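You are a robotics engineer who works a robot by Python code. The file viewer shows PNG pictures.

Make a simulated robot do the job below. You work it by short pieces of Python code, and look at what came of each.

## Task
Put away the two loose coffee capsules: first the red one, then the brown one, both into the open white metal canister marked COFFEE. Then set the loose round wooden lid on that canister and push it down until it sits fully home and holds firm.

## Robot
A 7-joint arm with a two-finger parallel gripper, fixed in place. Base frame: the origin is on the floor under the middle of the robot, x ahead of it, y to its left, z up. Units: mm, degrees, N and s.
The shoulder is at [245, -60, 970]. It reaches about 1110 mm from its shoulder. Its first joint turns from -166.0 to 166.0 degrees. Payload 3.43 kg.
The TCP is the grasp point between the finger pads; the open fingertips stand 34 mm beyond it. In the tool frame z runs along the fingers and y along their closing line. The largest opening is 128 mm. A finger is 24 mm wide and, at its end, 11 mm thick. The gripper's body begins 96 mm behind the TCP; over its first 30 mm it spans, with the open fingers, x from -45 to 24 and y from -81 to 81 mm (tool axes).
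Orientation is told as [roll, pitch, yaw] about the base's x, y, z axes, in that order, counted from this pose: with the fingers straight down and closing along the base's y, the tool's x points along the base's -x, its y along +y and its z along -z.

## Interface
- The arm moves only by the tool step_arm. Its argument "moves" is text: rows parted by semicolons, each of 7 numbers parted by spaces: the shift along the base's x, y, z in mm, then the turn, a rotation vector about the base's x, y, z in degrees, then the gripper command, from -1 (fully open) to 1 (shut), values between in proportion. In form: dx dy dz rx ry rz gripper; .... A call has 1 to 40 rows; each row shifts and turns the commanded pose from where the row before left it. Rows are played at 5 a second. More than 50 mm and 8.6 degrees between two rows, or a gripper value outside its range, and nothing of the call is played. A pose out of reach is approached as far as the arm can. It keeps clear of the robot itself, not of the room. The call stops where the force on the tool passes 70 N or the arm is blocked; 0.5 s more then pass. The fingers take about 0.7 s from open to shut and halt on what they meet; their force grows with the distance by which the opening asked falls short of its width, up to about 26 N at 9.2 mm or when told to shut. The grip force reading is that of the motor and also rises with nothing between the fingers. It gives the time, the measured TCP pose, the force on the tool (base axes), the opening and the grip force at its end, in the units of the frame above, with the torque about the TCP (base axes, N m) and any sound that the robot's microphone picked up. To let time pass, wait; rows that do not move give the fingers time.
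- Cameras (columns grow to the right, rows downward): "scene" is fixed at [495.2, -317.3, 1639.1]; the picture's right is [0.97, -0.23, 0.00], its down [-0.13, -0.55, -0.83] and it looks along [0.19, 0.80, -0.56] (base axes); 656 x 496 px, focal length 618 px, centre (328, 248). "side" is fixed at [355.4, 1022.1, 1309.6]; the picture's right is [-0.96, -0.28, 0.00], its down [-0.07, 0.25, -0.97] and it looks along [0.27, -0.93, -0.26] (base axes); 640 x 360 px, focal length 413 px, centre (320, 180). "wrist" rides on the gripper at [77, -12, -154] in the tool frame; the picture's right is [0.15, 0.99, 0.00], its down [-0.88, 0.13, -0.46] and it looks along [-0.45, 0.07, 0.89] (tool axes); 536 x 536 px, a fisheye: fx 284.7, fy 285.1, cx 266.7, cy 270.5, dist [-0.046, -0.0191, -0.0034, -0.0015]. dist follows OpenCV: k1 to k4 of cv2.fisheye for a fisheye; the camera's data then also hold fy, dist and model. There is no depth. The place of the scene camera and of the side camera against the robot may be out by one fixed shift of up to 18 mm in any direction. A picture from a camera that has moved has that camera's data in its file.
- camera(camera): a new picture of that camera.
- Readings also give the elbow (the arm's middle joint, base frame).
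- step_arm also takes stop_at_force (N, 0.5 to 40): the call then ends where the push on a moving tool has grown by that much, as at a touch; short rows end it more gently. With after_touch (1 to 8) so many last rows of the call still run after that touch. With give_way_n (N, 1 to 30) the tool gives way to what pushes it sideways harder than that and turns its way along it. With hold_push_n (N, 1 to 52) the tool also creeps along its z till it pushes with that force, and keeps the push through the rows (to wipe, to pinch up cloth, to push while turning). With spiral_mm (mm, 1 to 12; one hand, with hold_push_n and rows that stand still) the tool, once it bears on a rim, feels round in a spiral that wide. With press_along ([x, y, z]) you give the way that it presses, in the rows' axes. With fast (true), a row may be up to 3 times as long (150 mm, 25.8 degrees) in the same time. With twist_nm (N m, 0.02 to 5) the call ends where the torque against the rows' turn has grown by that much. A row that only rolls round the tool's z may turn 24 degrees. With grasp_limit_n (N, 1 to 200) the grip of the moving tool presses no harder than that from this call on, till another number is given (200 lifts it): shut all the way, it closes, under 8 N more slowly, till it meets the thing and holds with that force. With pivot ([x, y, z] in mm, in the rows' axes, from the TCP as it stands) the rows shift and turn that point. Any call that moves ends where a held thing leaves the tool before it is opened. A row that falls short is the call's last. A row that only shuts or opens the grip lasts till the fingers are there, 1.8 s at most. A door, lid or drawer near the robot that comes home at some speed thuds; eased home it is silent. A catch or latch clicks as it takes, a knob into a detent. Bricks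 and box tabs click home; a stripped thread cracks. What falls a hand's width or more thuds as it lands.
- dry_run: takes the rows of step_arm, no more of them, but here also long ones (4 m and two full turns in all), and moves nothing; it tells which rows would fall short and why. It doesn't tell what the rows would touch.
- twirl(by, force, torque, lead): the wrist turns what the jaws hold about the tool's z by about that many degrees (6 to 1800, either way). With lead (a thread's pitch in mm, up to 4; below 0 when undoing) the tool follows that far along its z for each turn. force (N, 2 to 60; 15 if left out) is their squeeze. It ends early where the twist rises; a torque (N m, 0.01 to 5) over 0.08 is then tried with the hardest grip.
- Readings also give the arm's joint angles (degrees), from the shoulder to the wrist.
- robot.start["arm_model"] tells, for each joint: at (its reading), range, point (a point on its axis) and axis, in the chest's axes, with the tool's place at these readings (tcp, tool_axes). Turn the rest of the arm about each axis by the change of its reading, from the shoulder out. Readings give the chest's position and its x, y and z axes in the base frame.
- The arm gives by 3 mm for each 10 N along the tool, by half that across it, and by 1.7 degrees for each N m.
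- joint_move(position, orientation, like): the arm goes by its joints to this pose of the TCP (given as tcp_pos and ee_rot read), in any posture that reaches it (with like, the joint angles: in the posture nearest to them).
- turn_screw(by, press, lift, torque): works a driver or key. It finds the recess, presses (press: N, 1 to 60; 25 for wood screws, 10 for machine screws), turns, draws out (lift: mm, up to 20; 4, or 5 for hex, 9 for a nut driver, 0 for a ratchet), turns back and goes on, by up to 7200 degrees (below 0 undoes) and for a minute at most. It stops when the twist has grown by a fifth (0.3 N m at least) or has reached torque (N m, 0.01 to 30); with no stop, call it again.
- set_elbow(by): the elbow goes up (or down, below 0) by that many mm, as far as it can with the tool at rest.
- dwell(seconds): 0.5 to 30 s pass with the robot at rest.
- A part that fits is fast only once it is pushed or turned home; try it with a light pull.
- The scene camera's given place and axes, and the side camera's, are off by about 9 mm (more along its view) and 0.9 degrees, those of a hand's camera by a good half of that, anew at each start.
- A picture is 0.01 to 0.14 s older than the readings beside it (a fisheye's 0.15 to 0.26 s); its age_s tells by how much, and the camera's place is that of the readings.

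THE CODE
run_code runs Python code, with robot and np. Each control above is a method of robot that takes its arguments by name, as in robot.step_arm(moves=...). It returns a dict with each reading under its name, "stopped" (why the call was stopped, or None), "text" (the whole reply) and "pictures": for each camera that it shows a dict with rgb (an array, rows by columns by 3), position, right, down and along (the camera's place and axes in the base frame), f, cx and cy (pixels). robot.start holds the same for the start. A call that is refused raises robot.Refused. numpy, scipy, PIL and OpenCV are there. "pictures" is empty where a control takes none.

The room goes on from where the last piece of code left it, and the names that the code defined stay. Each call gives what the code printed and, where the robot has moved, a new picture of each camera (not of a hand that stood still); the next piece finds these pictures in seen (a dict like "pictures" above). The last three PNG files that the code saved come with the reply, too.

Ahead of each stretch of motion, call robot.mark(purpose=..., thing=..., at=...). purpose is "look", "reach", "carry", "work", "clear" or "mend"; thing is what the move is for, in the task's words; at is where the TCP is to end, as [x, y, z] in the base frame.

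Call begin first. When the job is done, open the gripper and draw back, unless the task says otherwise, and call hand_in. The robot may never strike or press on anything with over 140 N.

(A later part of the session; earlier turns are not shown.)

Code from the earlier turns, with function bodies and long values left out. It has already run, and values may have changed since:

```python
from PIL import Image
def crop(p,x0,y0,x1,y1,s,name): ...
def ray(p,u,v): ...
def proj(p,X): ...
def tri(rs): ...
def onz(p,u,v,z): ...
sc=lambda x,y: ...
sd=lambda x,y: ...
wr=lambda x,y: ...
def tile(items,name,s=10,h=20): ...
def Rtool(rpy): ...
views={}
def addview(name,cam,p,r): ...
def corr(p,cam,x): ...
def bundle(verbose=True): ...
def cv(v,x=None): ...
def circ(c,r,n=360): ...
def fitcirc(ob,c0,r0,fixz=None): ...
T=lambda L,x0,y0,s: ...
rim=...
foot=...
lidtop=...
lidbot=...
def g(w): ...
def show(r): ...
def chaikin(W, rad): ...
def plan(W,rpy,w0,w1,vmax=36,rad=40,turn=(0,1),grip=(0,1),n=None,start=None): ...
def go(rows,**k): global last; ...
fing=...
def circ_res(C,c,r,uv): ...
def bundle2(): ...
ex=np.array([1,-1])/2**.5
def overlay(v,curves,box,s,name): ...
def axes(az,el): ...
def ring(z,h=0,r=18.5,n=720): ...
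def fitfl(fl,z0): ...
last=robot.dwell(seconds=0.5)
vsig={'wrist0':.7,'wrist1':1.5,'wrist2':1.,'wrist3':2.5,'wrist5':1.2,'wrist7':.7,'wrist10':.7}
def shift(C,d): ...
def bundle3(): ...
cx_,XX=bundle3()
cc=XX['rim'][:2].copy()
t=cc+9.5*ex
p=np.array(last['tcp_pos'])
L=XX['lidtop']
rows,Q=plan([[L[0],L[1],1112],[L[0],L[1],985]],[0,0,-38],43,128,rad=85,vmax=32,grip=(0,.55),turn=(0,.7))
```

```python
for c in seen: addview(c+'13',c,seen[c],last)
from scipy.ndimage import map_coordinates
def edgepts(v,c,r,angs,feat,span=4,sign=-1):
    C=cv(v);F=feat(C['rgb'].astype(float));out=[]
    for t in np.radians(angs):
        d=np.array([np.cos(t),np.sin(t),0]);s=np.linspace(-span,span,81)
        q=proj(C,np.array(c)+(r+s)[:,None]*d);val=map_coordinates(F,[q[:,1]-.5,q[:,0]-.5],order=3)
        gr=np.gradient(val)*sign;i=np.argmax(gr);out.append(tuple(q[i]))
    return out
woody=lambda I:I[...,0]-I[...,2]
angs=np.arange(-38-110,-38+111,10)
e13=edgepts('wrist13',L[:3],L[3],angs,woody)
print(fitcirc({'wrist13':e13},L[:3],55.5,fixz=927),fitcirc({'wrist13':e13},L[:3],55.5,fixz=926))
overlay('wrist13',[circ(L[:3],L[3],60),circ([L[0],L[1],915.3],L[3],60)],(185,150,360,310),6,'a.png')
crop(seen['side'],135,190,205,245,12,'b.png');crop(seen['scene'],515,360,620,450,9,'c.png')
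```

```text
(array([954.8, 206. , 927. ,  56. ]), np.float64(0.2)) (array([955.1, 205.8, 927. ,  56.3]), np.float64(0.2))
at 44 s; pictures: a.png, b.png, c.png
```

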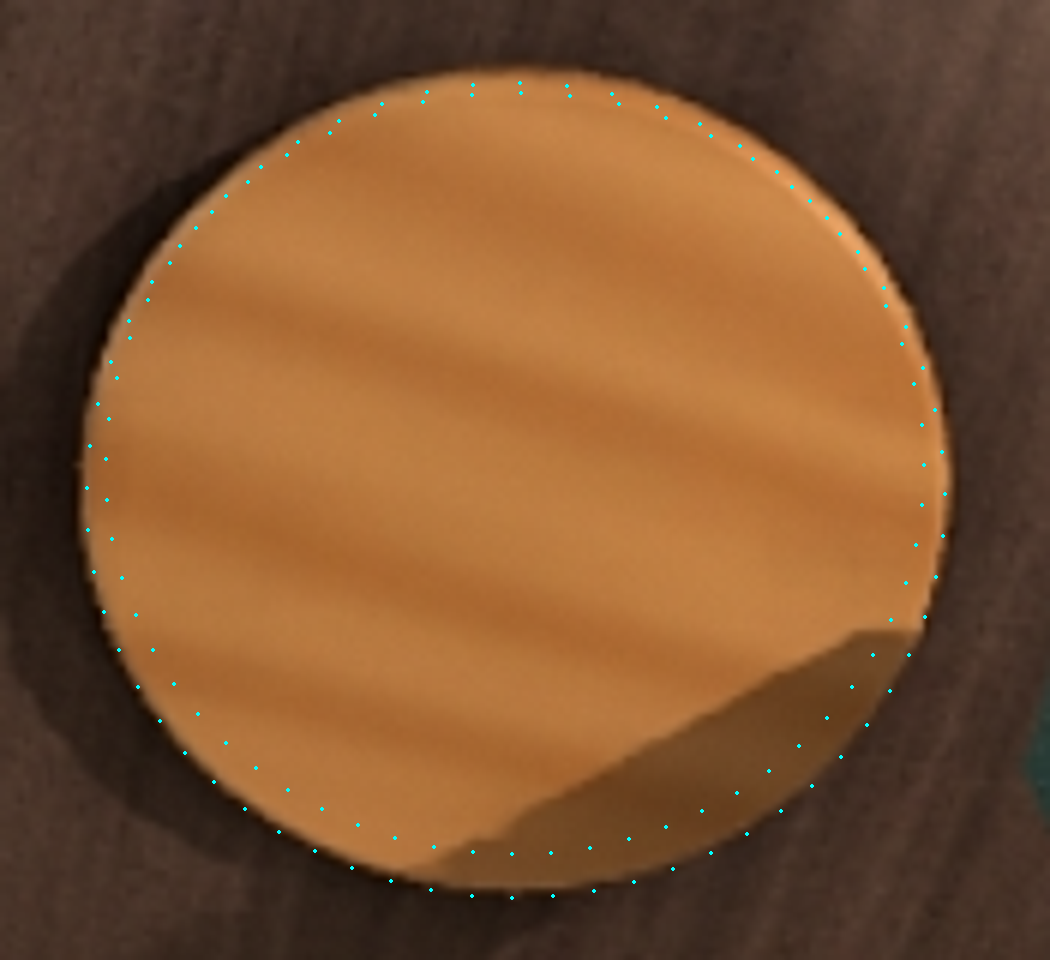

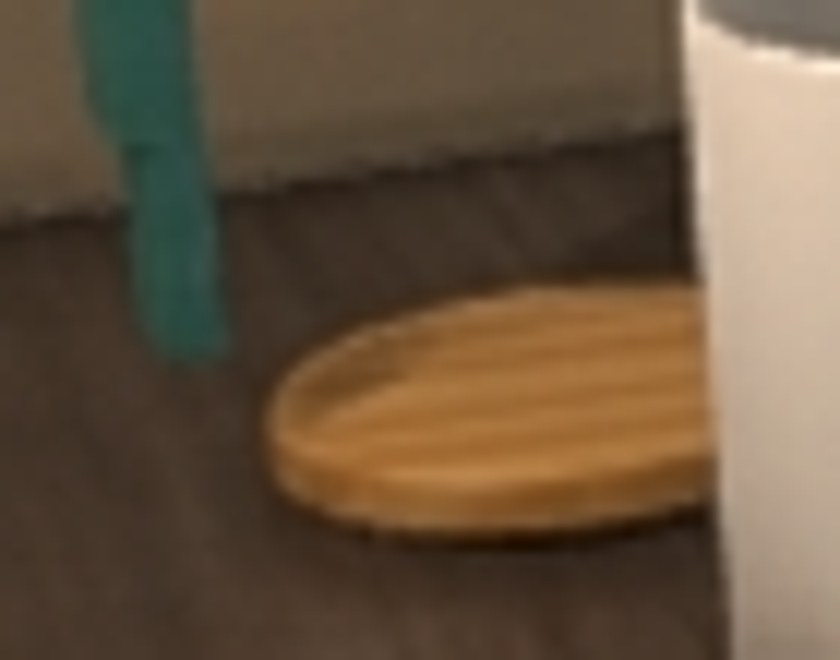

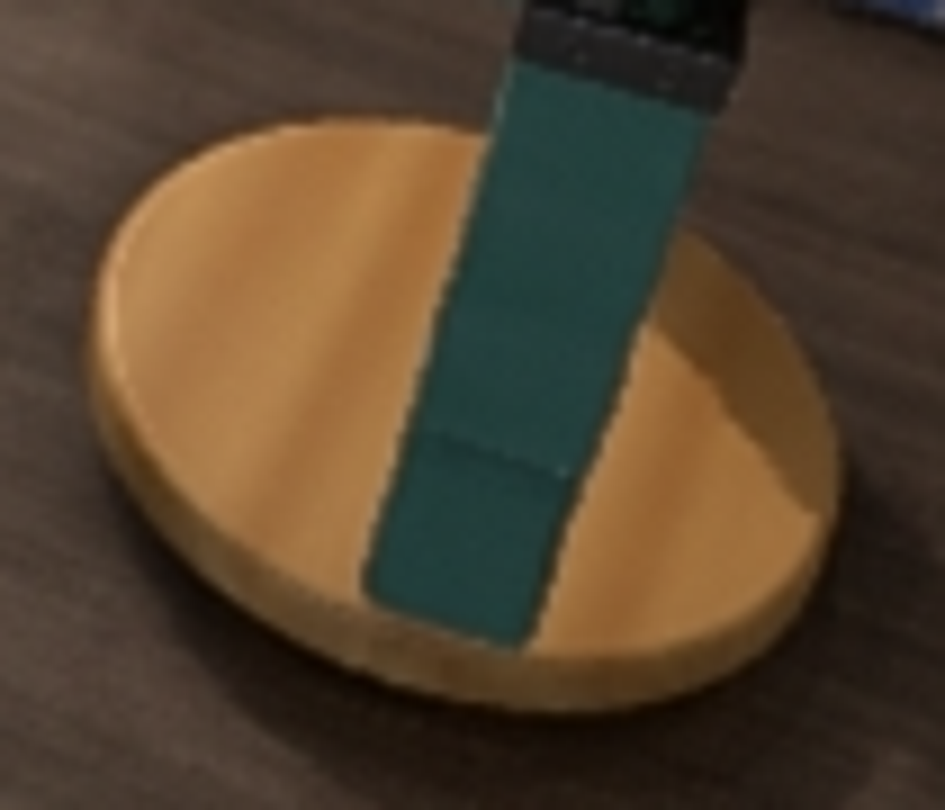

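```python
fing+=[('scene13',12,-1,8,515+363/9,360+597/9),('scene13',-12,-1,8,515+526/9,360+652/9),('side13',12,1,0,135+226/12,190+362/12)]
lidtop['wrist13']=e13;vsig['wrist13']=.8
cx_,XX=bundle3()
print('lidbot',fitcirc(lidbot,[965,195,918],55));print('foot',fitcirc(foot,[805,285,905],55))
for v,tx,s,o,a_,b_ in fing[-3:]:
    V=views[v];print(proj(cv(v),V['tcp']+V['R']@[tx,s*(V['w']/2+o),34])-[a_,b_])
```

```text
cost 61.5 n 312 max 2.4
[-3.1, 0.46, 5.19, -0.37, -0.59, 0.3, -2.42, 1.52, 6.19, -0.02, -0.2, -0.17, -2.98, -3.26, 8.06, -0.21, -0.1, -0.02, 0.06, 5.08, -16.8]
red [699.1 388.5 909.8] [0.6 0.6 0.8]
brown [531.5 487.  909.7] [0.6 0.7 0.8]
btn [777.3 515.  929. ] [0.7 0.7 0.9]
lA [767.8 541.1 928.4] [0.7 0.8 1. ]
lB [751.  524.2 928.5] [0.7 0.7 0.9]
drain [511.2 942.  760.8] [1.9 5.7 5.2]
rim [ 794.9  290.6 1050.7   53.6] [0.5 0.5 0.6 0.2]
lidtop [955.1 205.7 928.2  55.5] [0.7 0.6 0.9 0.2]
wrist0 [ 0.03 -0.21 -0.1   0.    0.   -0.09]
wrist1 [ 0.28  0.19  1.18  0.03  0.02 -0.03]
wrist2 [ 0.32 -0.02  0.62 -0.01 -0.03  0.04]
wrist3 [-2.5   0.46  3.08 -0.02  0.05  0.02]
wrist5 [ 1.09  0.01  0.3  -0.   -0.05  0.01]
wrist7 [-0.08 -0.25 -0.08 -0.05  0.02 -0.03]
wrist10 [-0.18  0.5  -0.13  0.04 -0.09  0.08]
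wrist13 [ 0.52 -0.29 -0.34 -0.03 -0.03 -0.  ]
lidbot (array([955.7, 204.4, 916.5,  55.5]), np.float64(0.15))
foot (array([795.4, 289.9, 912.2,  55.4]), np.float64(0.14))
[[-0.65513388 -0.37300813]]
[[ 0.02864464 -0.36876142]]
[[ 0.90555318 -0.78681201]]
at 44 s; pictures: none, as the robot has not moved
```

```python
robot.mark(purpose='reach',thing='wooden lid',at=[955,205.8,951.5])
rows,Q=plan([[955,205.8,951.5]],[0,0,-38],128,128,n=5)
r=go(rows+['0 0 0 0 0 0 -1'])
```

```text
{'t': 45.5, 'tcp_pos': [953.6, 205.9, 950.8], 'ee_rot': [-0.1, 0.0, -38.1], 'force': [-0.3, 0.6, 0.6], 'ft_torque': [0.01, 0.02, -0.02], 'width': 127.9, 'grip_force': 0.1, 'joint angles': [-20.0, 43.7, 6.7, 60.2, 19.5, 74.9, 43.9], 'stopped': None}
["joints allow a turn about the tool's z of: [190.0, -310.0]"]
at 46 s; pictures: scene, wrist, side
```

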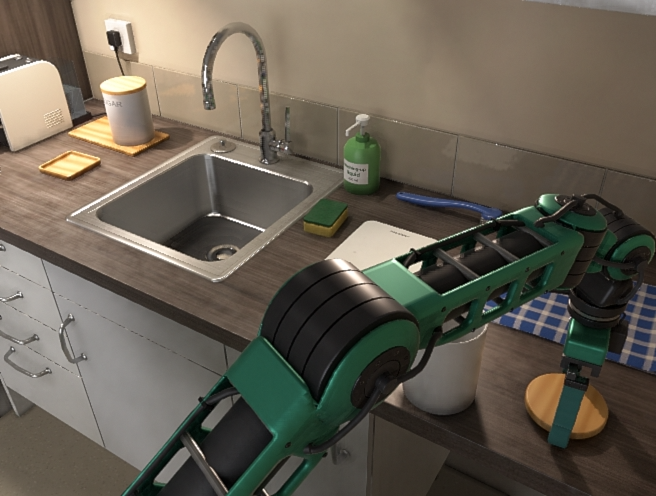

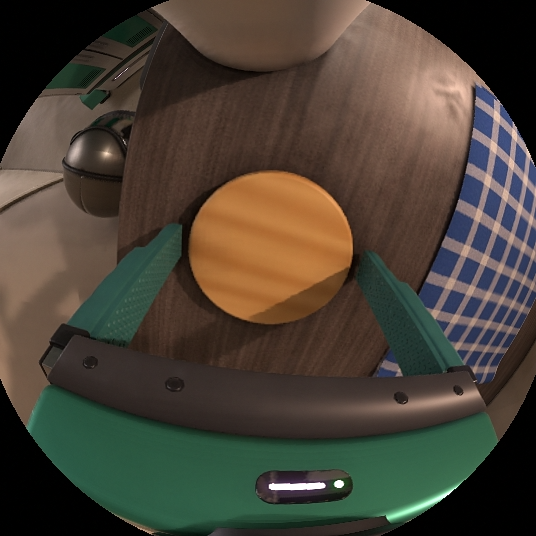

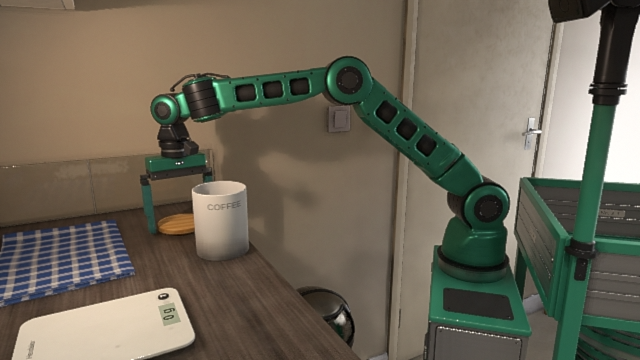

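```python
for c in seen: addview(c+'14',c,seen[c],last)
L=XX['lidtop']
e14=edgepts('wrist14',L[:3],L[3],angs,woody)
def joint_circle(ob,c0):
    return fitcirc(ob,c0[:3],c0[3])
print(fitcirc({'wrist14':e14},L[:3],55.5,fixz=927.5),fitcirc({'wrist13':e13,'wrist14':e14},L[:3],55.5))
r=go(['0 0 0 0 0 0 1'])
pp={c:robot.camera(camera=c)['pictures'][c] for c in ['scene','side','wrist']}
crop(pp['side'],135,195,205,245,12,'b.png');crop(pp['scene'],515,365,620,455,9,'c.png')
```

```text
(array([953.3, 205.4, 928.2,  54.6]), np.float64(0.2)) (array([960.4, 202.2, 909.8,  60.5]), np.float64(0.56))
{'t': 46.8, 'tcp_pos': [954.8, 207.7, 950.8], 'ee_rot': [-0.1, 0.1, -37.7], 'force': [-0.1, 0.2, 0.0], 'ft_torque': [-0.03, -0.01, -0.02], 'width': 110.9, 'grip_force': 25.7, 'joint angles': [-20.1, 43.8, 6.5, 60.0, 19.3, 75.1, 43.6], 'stopped': None}
['mean force: [-0.26, 0.0, 0.35]', "joints allow a turn about the tool's z of: [190.0, -310.0]"]
at 47 s; pictures: scene, wrist, side, b.png, c.png
```

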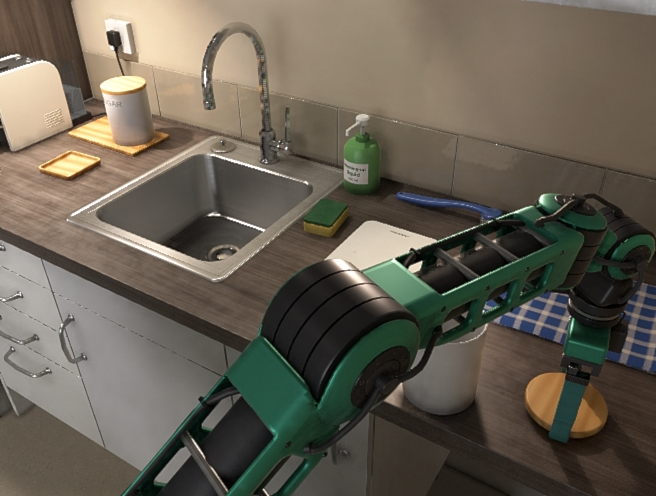

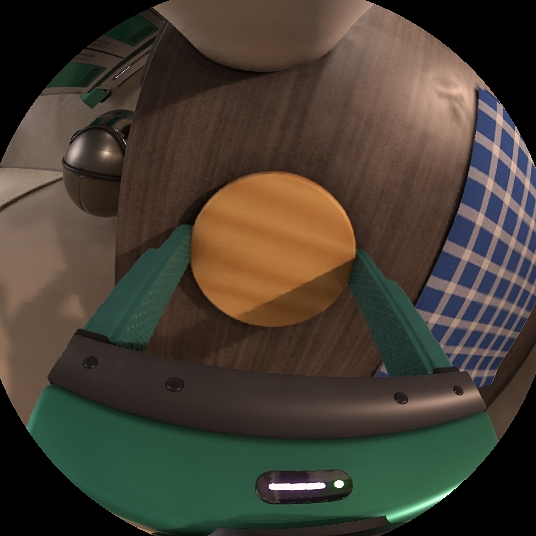

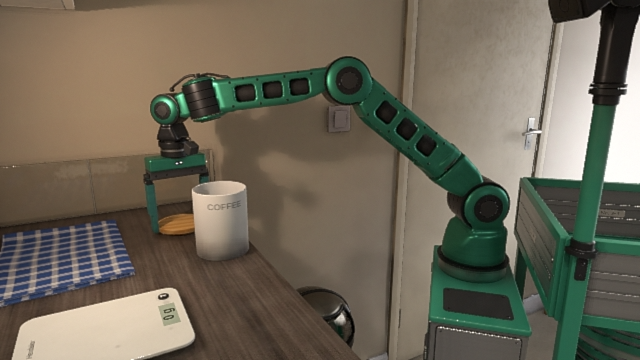

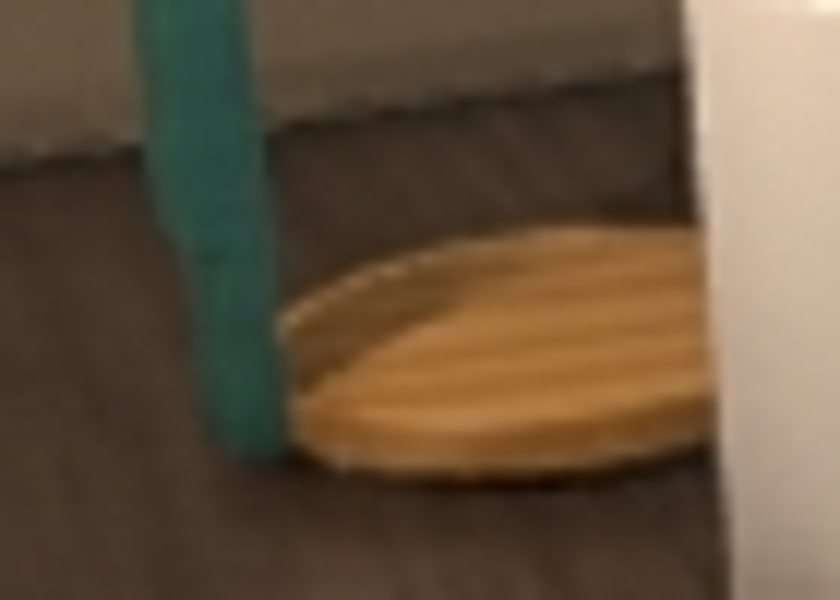

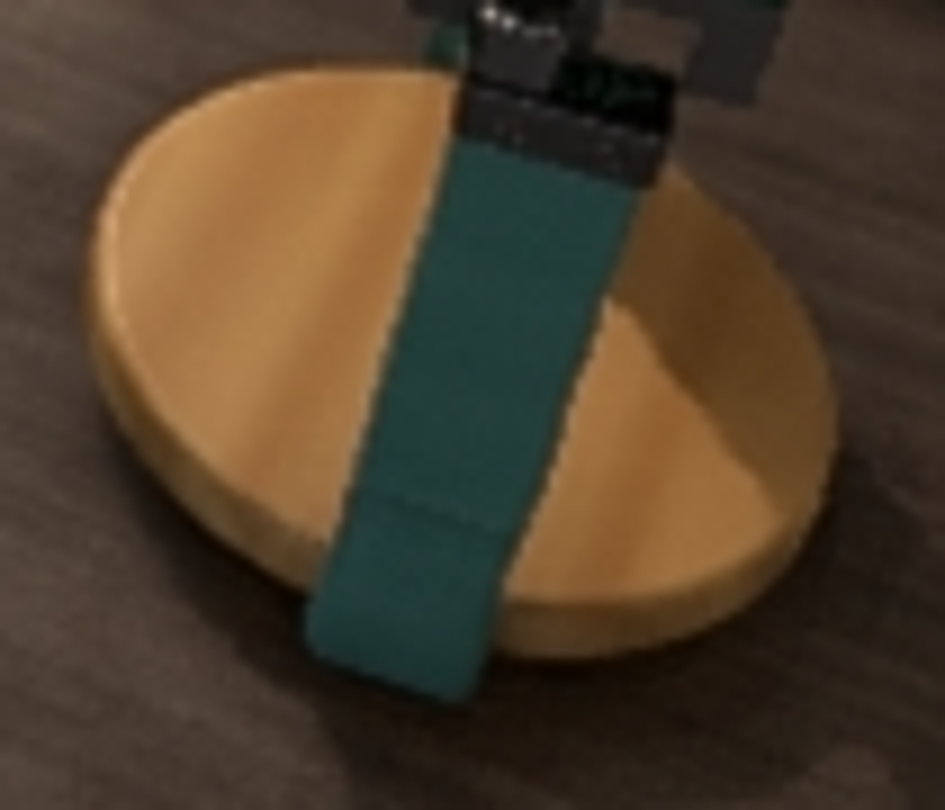

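```python
for c in seen: addview(c+'15',c,seen[c],last)
V=views['wrist15']
e15=edgepts('wrist15',[955,207.7,927],55.5,np.arange(-38-70,-38+71,7),woody)
for zz in(927.5,925,923):
    f_,s_=fitcirc({'wrist15':e15},[955,207,927],55.5,fixz=zz);print(zz,f_,s_,'in tool',np.round(V['R'].T@(np.r_[f_[:2],zz]-V['tcp']),1))
cc=XX['rim'][:2].copy();p=np.array(last['tcp_pos'])
robot.mark(purpose='carry',thing='wooden lid onto the canister',at=[cc[0],cc[1],1087])
rows,Q=plan([[p[0],p[1],1122],[cc[0],cc[1],1122],[cc[0],cc[1],1101]],[-0.1,0.1,-37.7],0,0,rad=[60,21],vmax=28)
print(np.round(Q).tolist())
r=go(rows+['0 0 0 0 0 0 1']*2)
```

```text
927.5 [954.9 207.1 927.   55.5] 0.2 in tool [-0.5 -0.4 23.3]
925 [956.  206.6 927.   56.3] 0.2 in tool [-1.7 -0.1 25.8]
923 [956.8 206.2 927.   57. ] 0.2 in tool [-2.5  0.1 27.8]
[[955.0, 208.0, 951.0], [955.0, 208.0, 954.0], [955.0, 208.0, 963.0], [955.0, 208.0, 979.0], [955.0, 208.0, 1001.0], [955.0, 208.0, 1028.0], [955.0, 208.0, 1055.0], [953.0, 209.0, 1081.0], [943.0, 214.0, 1105.0], [923.0, 224.0, 1119.0], [899.0, 236.0, 1122.0], [876.0, 249.0, 1122.0], [852.0, 261.0, 1122.0], [828.0, 273.0, 1122.0], [809.0, 284.0, 1122.0], [797.0, 289.0, 1113.0], [795.0, 290.0, 1104.0], [795.0, 291.0, 1101.0]]
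{'t': 50.7, 'tcp_pos': [794.8, 290.5, 1099.2], 'ee_rot': [-0.1, 0.1, -37.7], 'force': [-0.4, 0.7, -0.5], 'ft_torque': [0.04, 0.0, -0.03], 'width': 110.9, 'grip_force': 25.8, 'joint angles': [-33.4, 26.3, 5.7, 69.2, 27.2, 83.5, 49.1], 'stopped': None}
['mean force: [-0.09, 0.05, -0.37]', "joints allow a turn about the tool's z of: [180.0, -330.0]"]
at 51 s; pictures: scene, wrist, side
```

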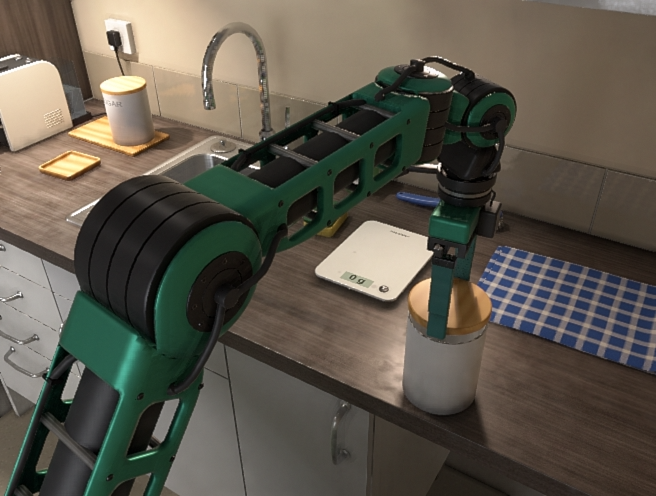

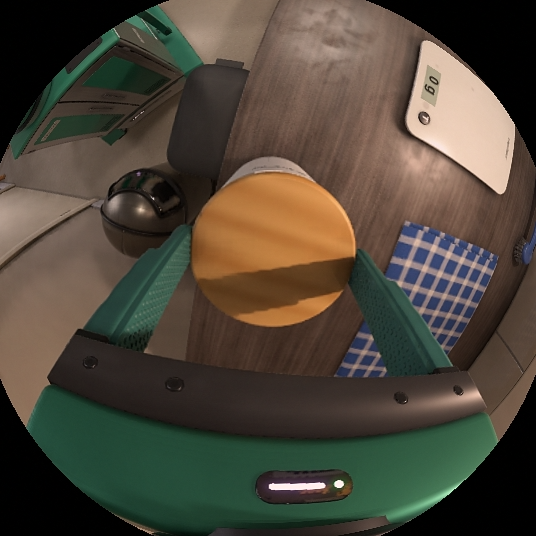

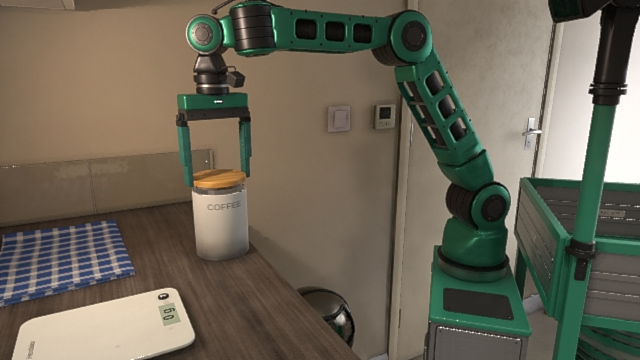

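```python
for c in seen: addview(c+'16',c,seen[c],last)
def big(p,box,s,name):
    x0,y0,x1,y1=box
    Image.fromarray(p['rgb']).crop(box).resize(((x1-x0)*s,(y1-y0)*s),Image.LANCZOS).save(name)
big(seen['side'],(180,160,260,215),14,'a.png');big(seen['scene'],(395,270,500,365),11,'b.png');big(seen['wrist'],(180,145,370,335),6,'c.png')
```

```text
at 51 s; pictures: a.png, b.png, c.png
```

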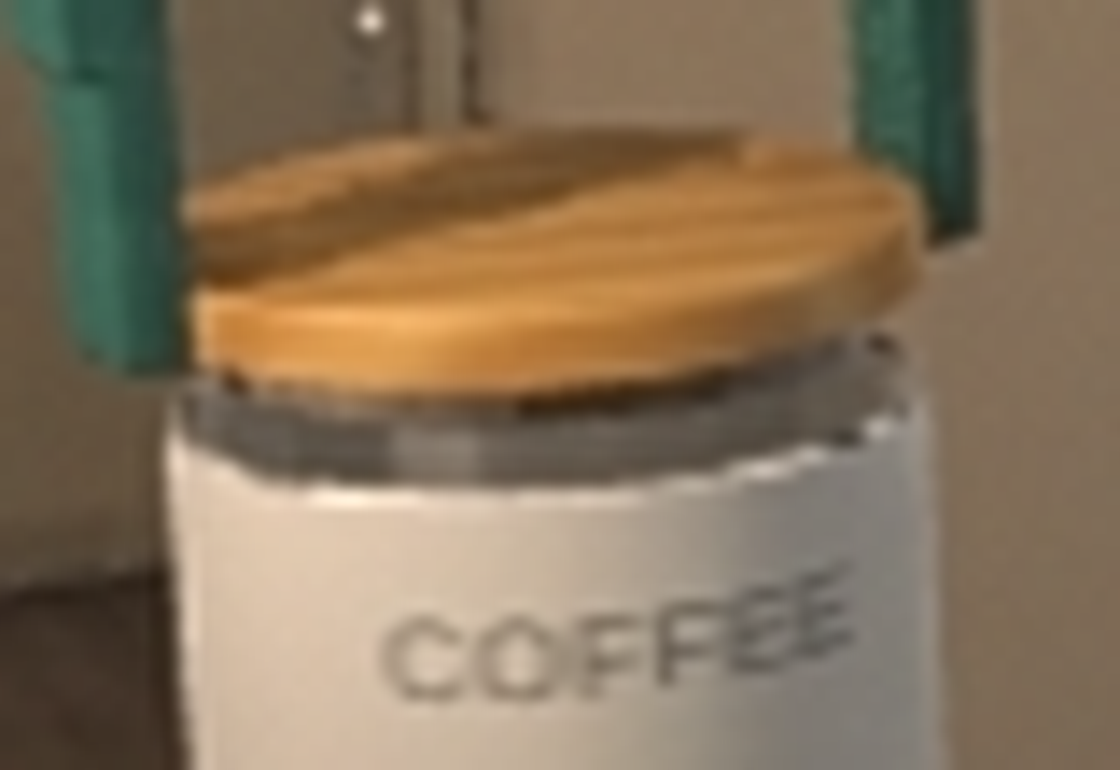

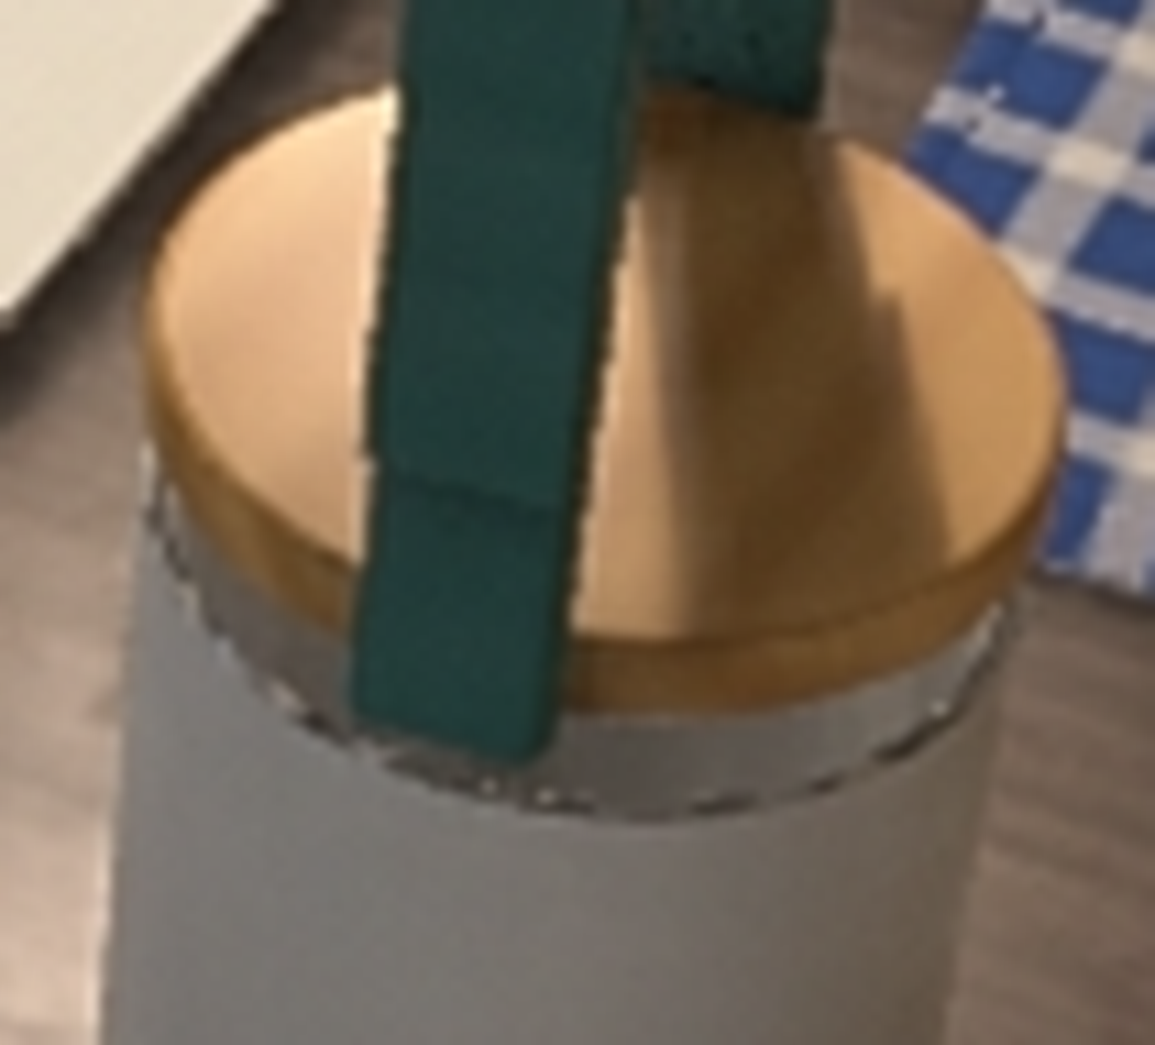

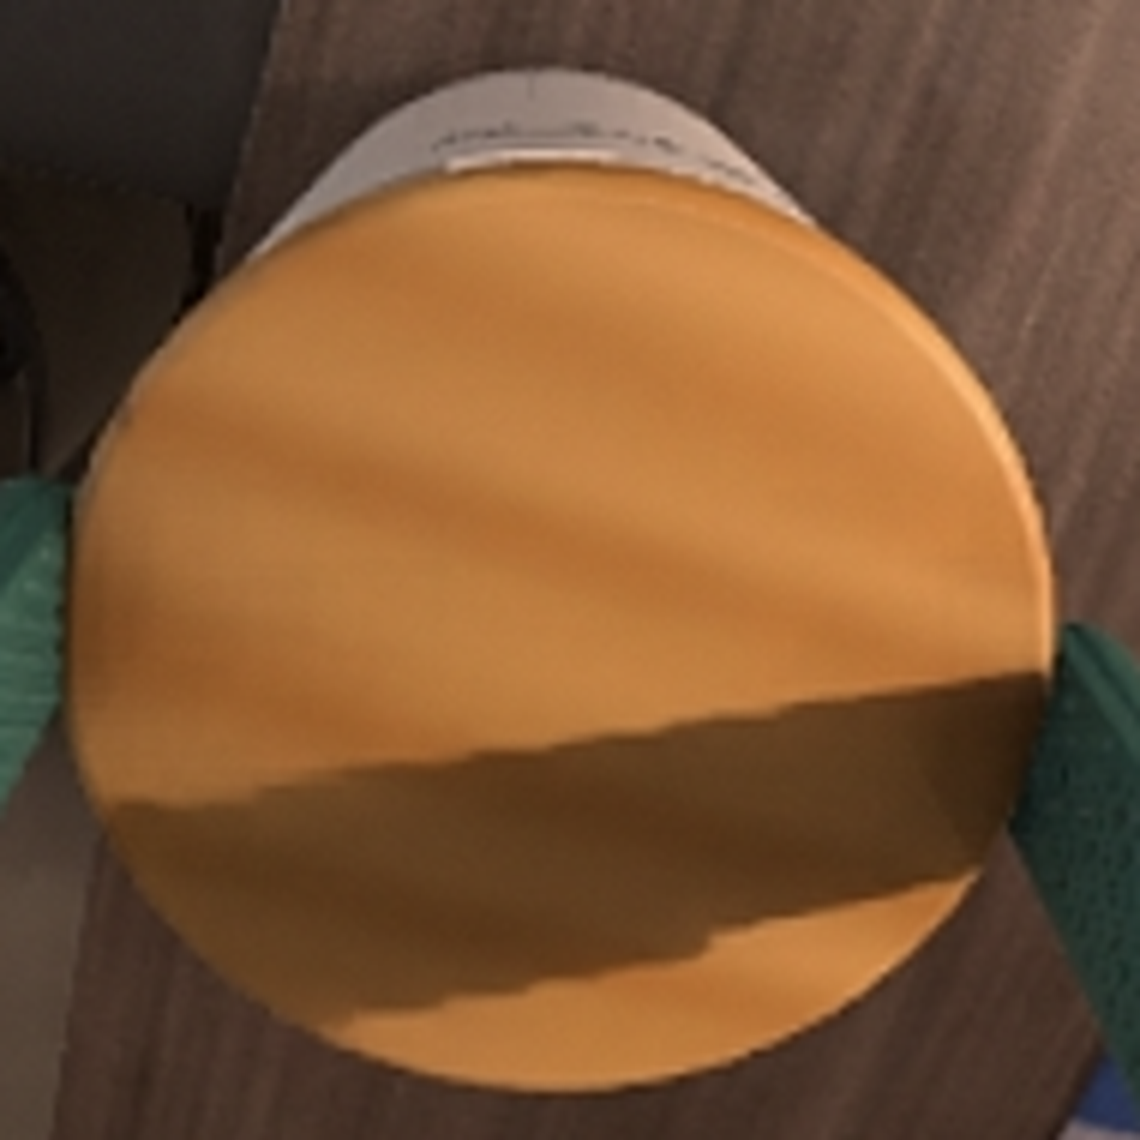

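```python
def az(v,L_):
    C=cv(v);return np.array([np.arctan2(*ray(C,u,w)[1][[1,0]]) for u,w in L_])
for v,lidL,lidR,canL,canR in[('scene16',T([(141,330)],395,270,11),T([(1068,420)],395,270,11),T([(102,1000),(138,540)],395,270,11),T([(950,1000),(1023,610)],395,270,11)),
  ('side16',None,T([(924,240)],180,160,14),T([(165,440),(188,760)],180,160,14),T([(930,430),(950,760)],180,160,14))]:
    C=cv(v);D=np.linalg.norm(cc-C['position'][:2]);a0=np.arctan2(*(cc-C['position'][:2])[::-1])
    print(v,'az',np.degrees(a0),[None if q is None else np.round(np.sin(az(v,q)-a0)*D,1) for q in(lidL,lidR,canL,canR)])
lt={'scene16':T([(150,290),(200,195),(290,120),(385,85),(860,145),(970,225),(1045,320),(1066,400),(1030,510),(940,580),(800,627),(660,640),(330,560),(230,480),(170,385)],395,270,11),
'side16':T([(200,195),(320,155),(480,130),(660,128),(800,143),(890,172),(912,205),(850,243),(700,283),(500,308),(330,310),(220,297)],180,160,14)}
lb={'scene16':T([(165,470),(230,560),(320,630),(600,712),(720,716),(860,685),(970,625),(1030,550)],395,270,11),
'side16':T([(215,362),(300,390),(430,400),(600,385),(750,355),(870,312)],180,160,14)}
print('top',fitcirc(lt,[795,290,1075],56),'bot',fitcirc(lb,[795,290,1064],56))
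rim2={'scene16':T([(155,520),(190,600),(283,698),(380,755),(490,788),(640,815),(790,792),(935,710),(995,625)],395,270,11),'side16':T([(175,435),(240,472),(350,497),(550,497),(700,485),(800,462),(875,428)],180,160,14)}
print('rim now',fitcirc(rim2,[795,290,1050],54),'rim old',fitcirc({k:rim[k] for k in('scene0','side0')},[795,290,1050],54))
V=views['wrist16'];e16=edgepts('wrist16',[795,290.5,1075],55.5,np.arange(-38-70,-38+71,7),woody)
print('wrist lid',fitcirc({'wrist16':e16},[795,290,1075],55.5,fixz=1075))
print('wrist foot',fitcirc({'wrist16':T([(345,150),(400,105),(470,75),(540,66),(610,77),(680,108),(725,145)],180,145,6)},[795,290,912],55,fixz=912))
print('btn',proj(cv('wrist16'),XX['btn']))
overlay('wrist16',[circ(XX['rim'][:3],55,90),circ([cc[0],cc[1],912],55,90)],(200,145,350,215),8,'a.png')
tile([(seen['wrist'],424,118)],'b.png',s=8,h=25)
```

```text
scene16 az 63.229076221233996 [array([56.3]), array([-56.6]), array([54.2, 54.5]), array([-55.2, -55.4])]
side16 az -59.2434833201628 [None, array([-55.7]), array([55. , 55.4]), array([-55.3, -56. ])]
top (array([ 795.6,  291.1, 1078.3,   55.5]), np.float64(0.31)) bot (array([ 795.4,  290.8, 1067. ,   55.6]), np.float64(0.3))
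rim now (array([ 794.7,  290.6, 1050. ,   52.9]), np.float64(0.25)) rim old (array([ 794.9,  290.5, 1050.6,   53.3]), np.float64(0.18))
wrist lid (array([ 796.4,  288.7, 1075. ,   56.5]), np.float64(0.18))
wrist foot (array([790.9, 289.7, 912. ,  51.4]), np.float64(0.04))
btn [[424.58508582 117.86423973]]
tile origin 399 93
at 51 s; pictures: a.png, b.png
```

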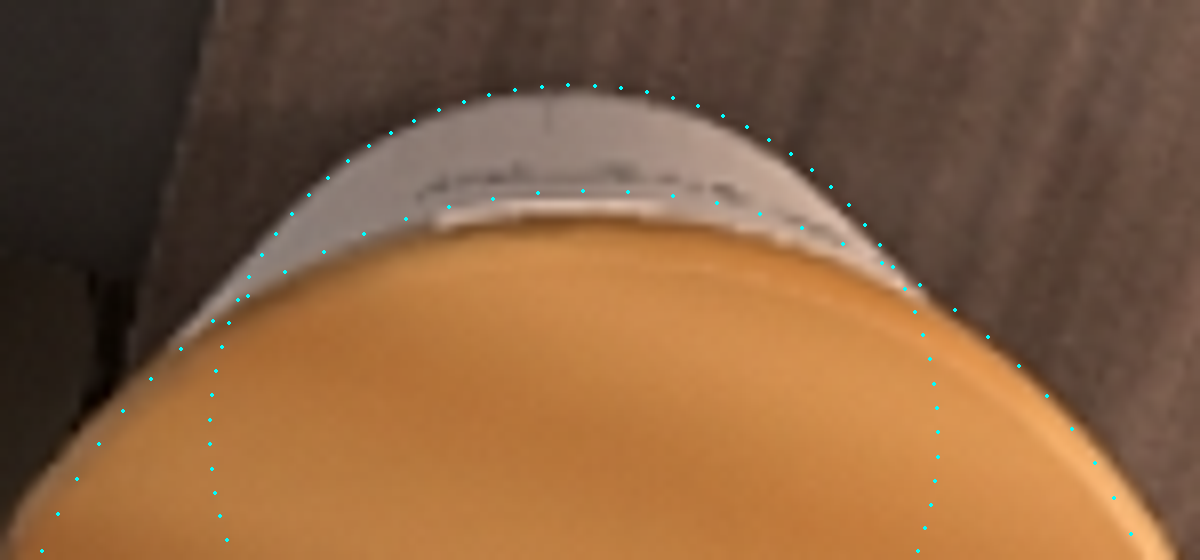

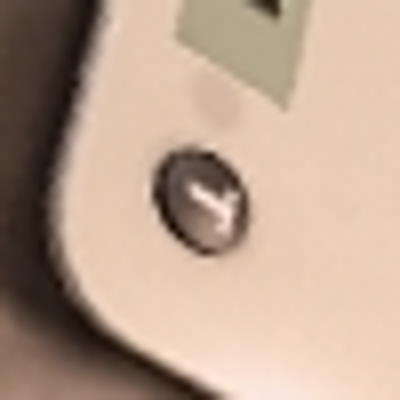

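```python
robot.mark(purpose='carry',thing='wooden lid onto the canister',at=[794.6,290.4,1084])
rows=['-0.1 -0.05 -3 0 0 0 1']*3+['0 0 -2 0 0 0 1']*5
r=go(rows,stop_at_force=10)
```

```text
{'t': 52.9, 'tcp_pos': [793.9, 288.5, 1082.0], 'ee_rot': [-0.1, 0.0, -37.7], 'force': [0.0, 1.0, 1.9], 'ft_torque': [0.03, -0.02, -0.04], 'width': 110.8, 'grip_force': 26.4, 'joint angles': [-31.5, 26.3, 8.6, 71.9, 27.4, 80.6, 49.7], 'stopped': None}
["joints allow a turn about the tool's z of: [170.0, -310.0]"]
at 53 s; pictures: scene, wrist, side
```

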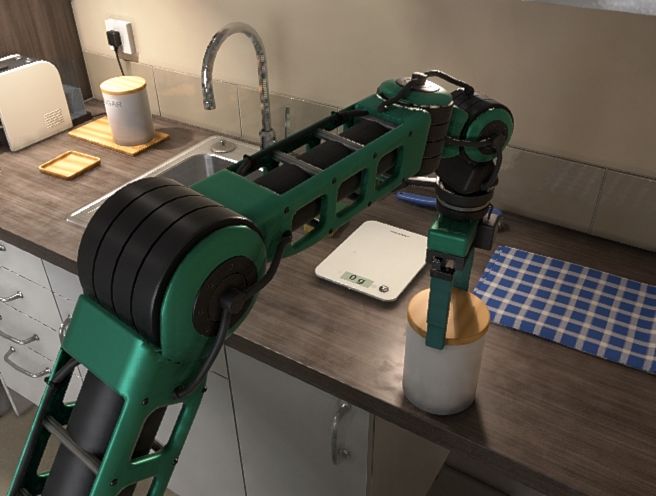

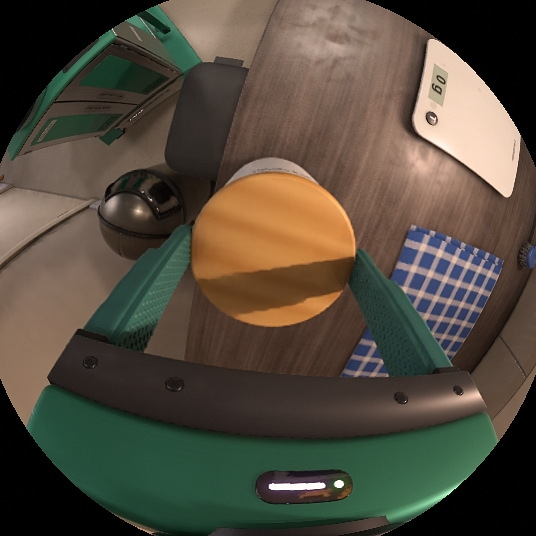

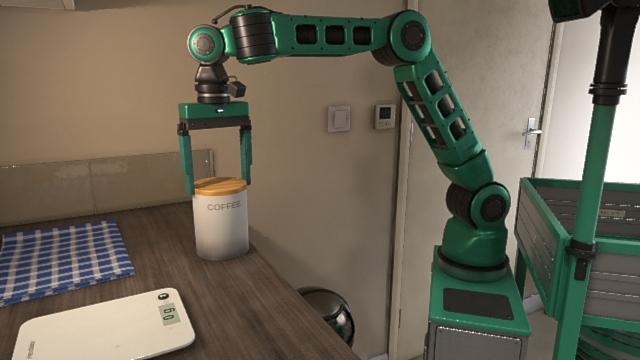

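```python
for c in seen: addview(c+'17',c,seen[c],last)
big(seen['side'],(180,160,260,215),14,'a.png');big(seen['scene'],(395,270,500,365),11,'b.png')
```

```text
at 53 s; pictures: a.png, b.png
```

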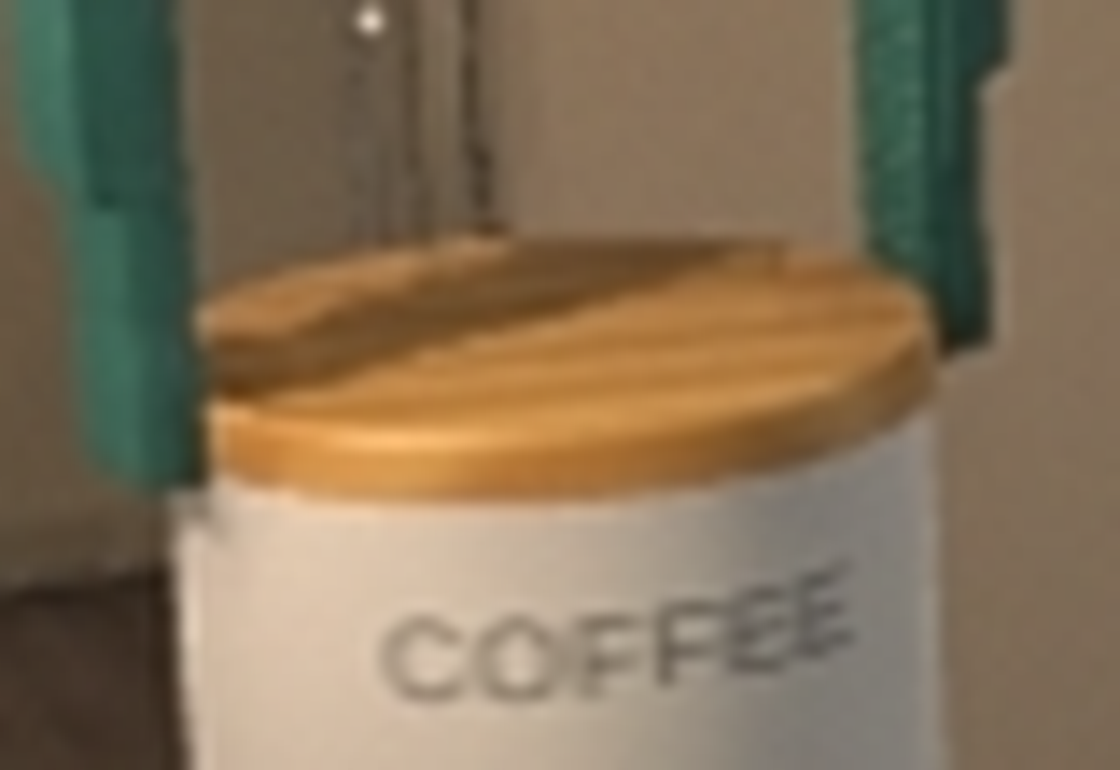

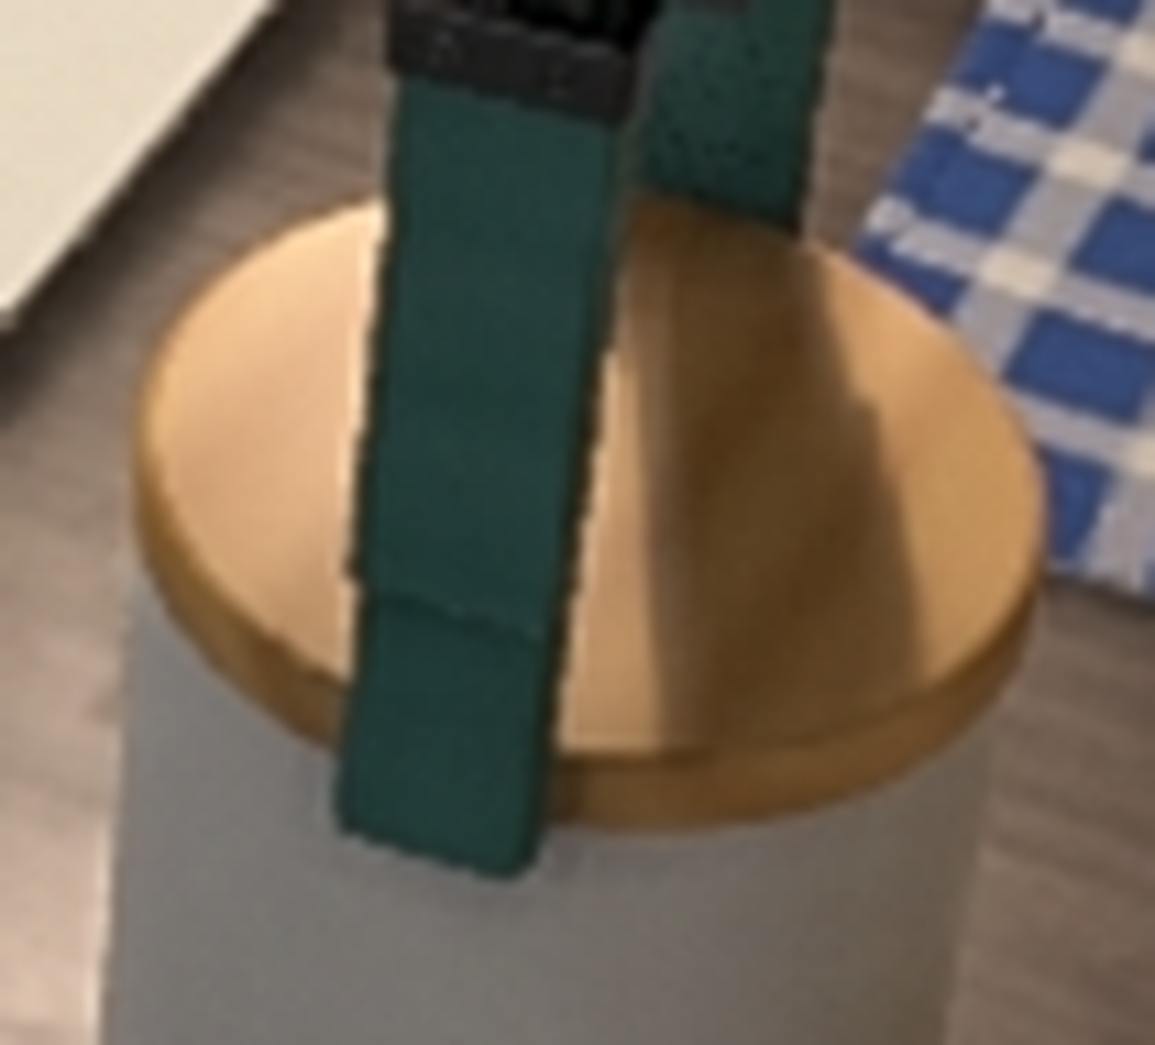

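```python
robot.mark(purpose='work',thing='wooden lid, push home',at=[794,289,1080])
r=go(['0 0 -1.5 0 0 0 1']*7,stop_at_force=24)
pp={c:robot.camera(camera=c)['pictures'][c] for c in ['scene','side','wrist']}
big(pp['side'],(180,160,260,215),14,'a.png');big(pp['scene'],(395,270,500,365),11,'b.png')
```

```text
{'t': 54.6, 'tcp_pos': [794.4, 289.4, 1080.5], 'ee_rot': [0.3, 0.0, -37.4], 'force': [0.1, 2.1, 20.5], 'ft_torque': [0.09, 0.02, 0.12], 'width': 110.9, 'grip_force': 26.3, 'joint angles': [-30.6, 26.1, 9.7, 72.5, 27.3, 79.8, 49.8], 'stopped': None}
["joints allow a turn about the tool's z of: [170.0, -310.0]", 'heard: snap']
at 55 s; pictures: scene, wrist, side, a.png, b.png
```

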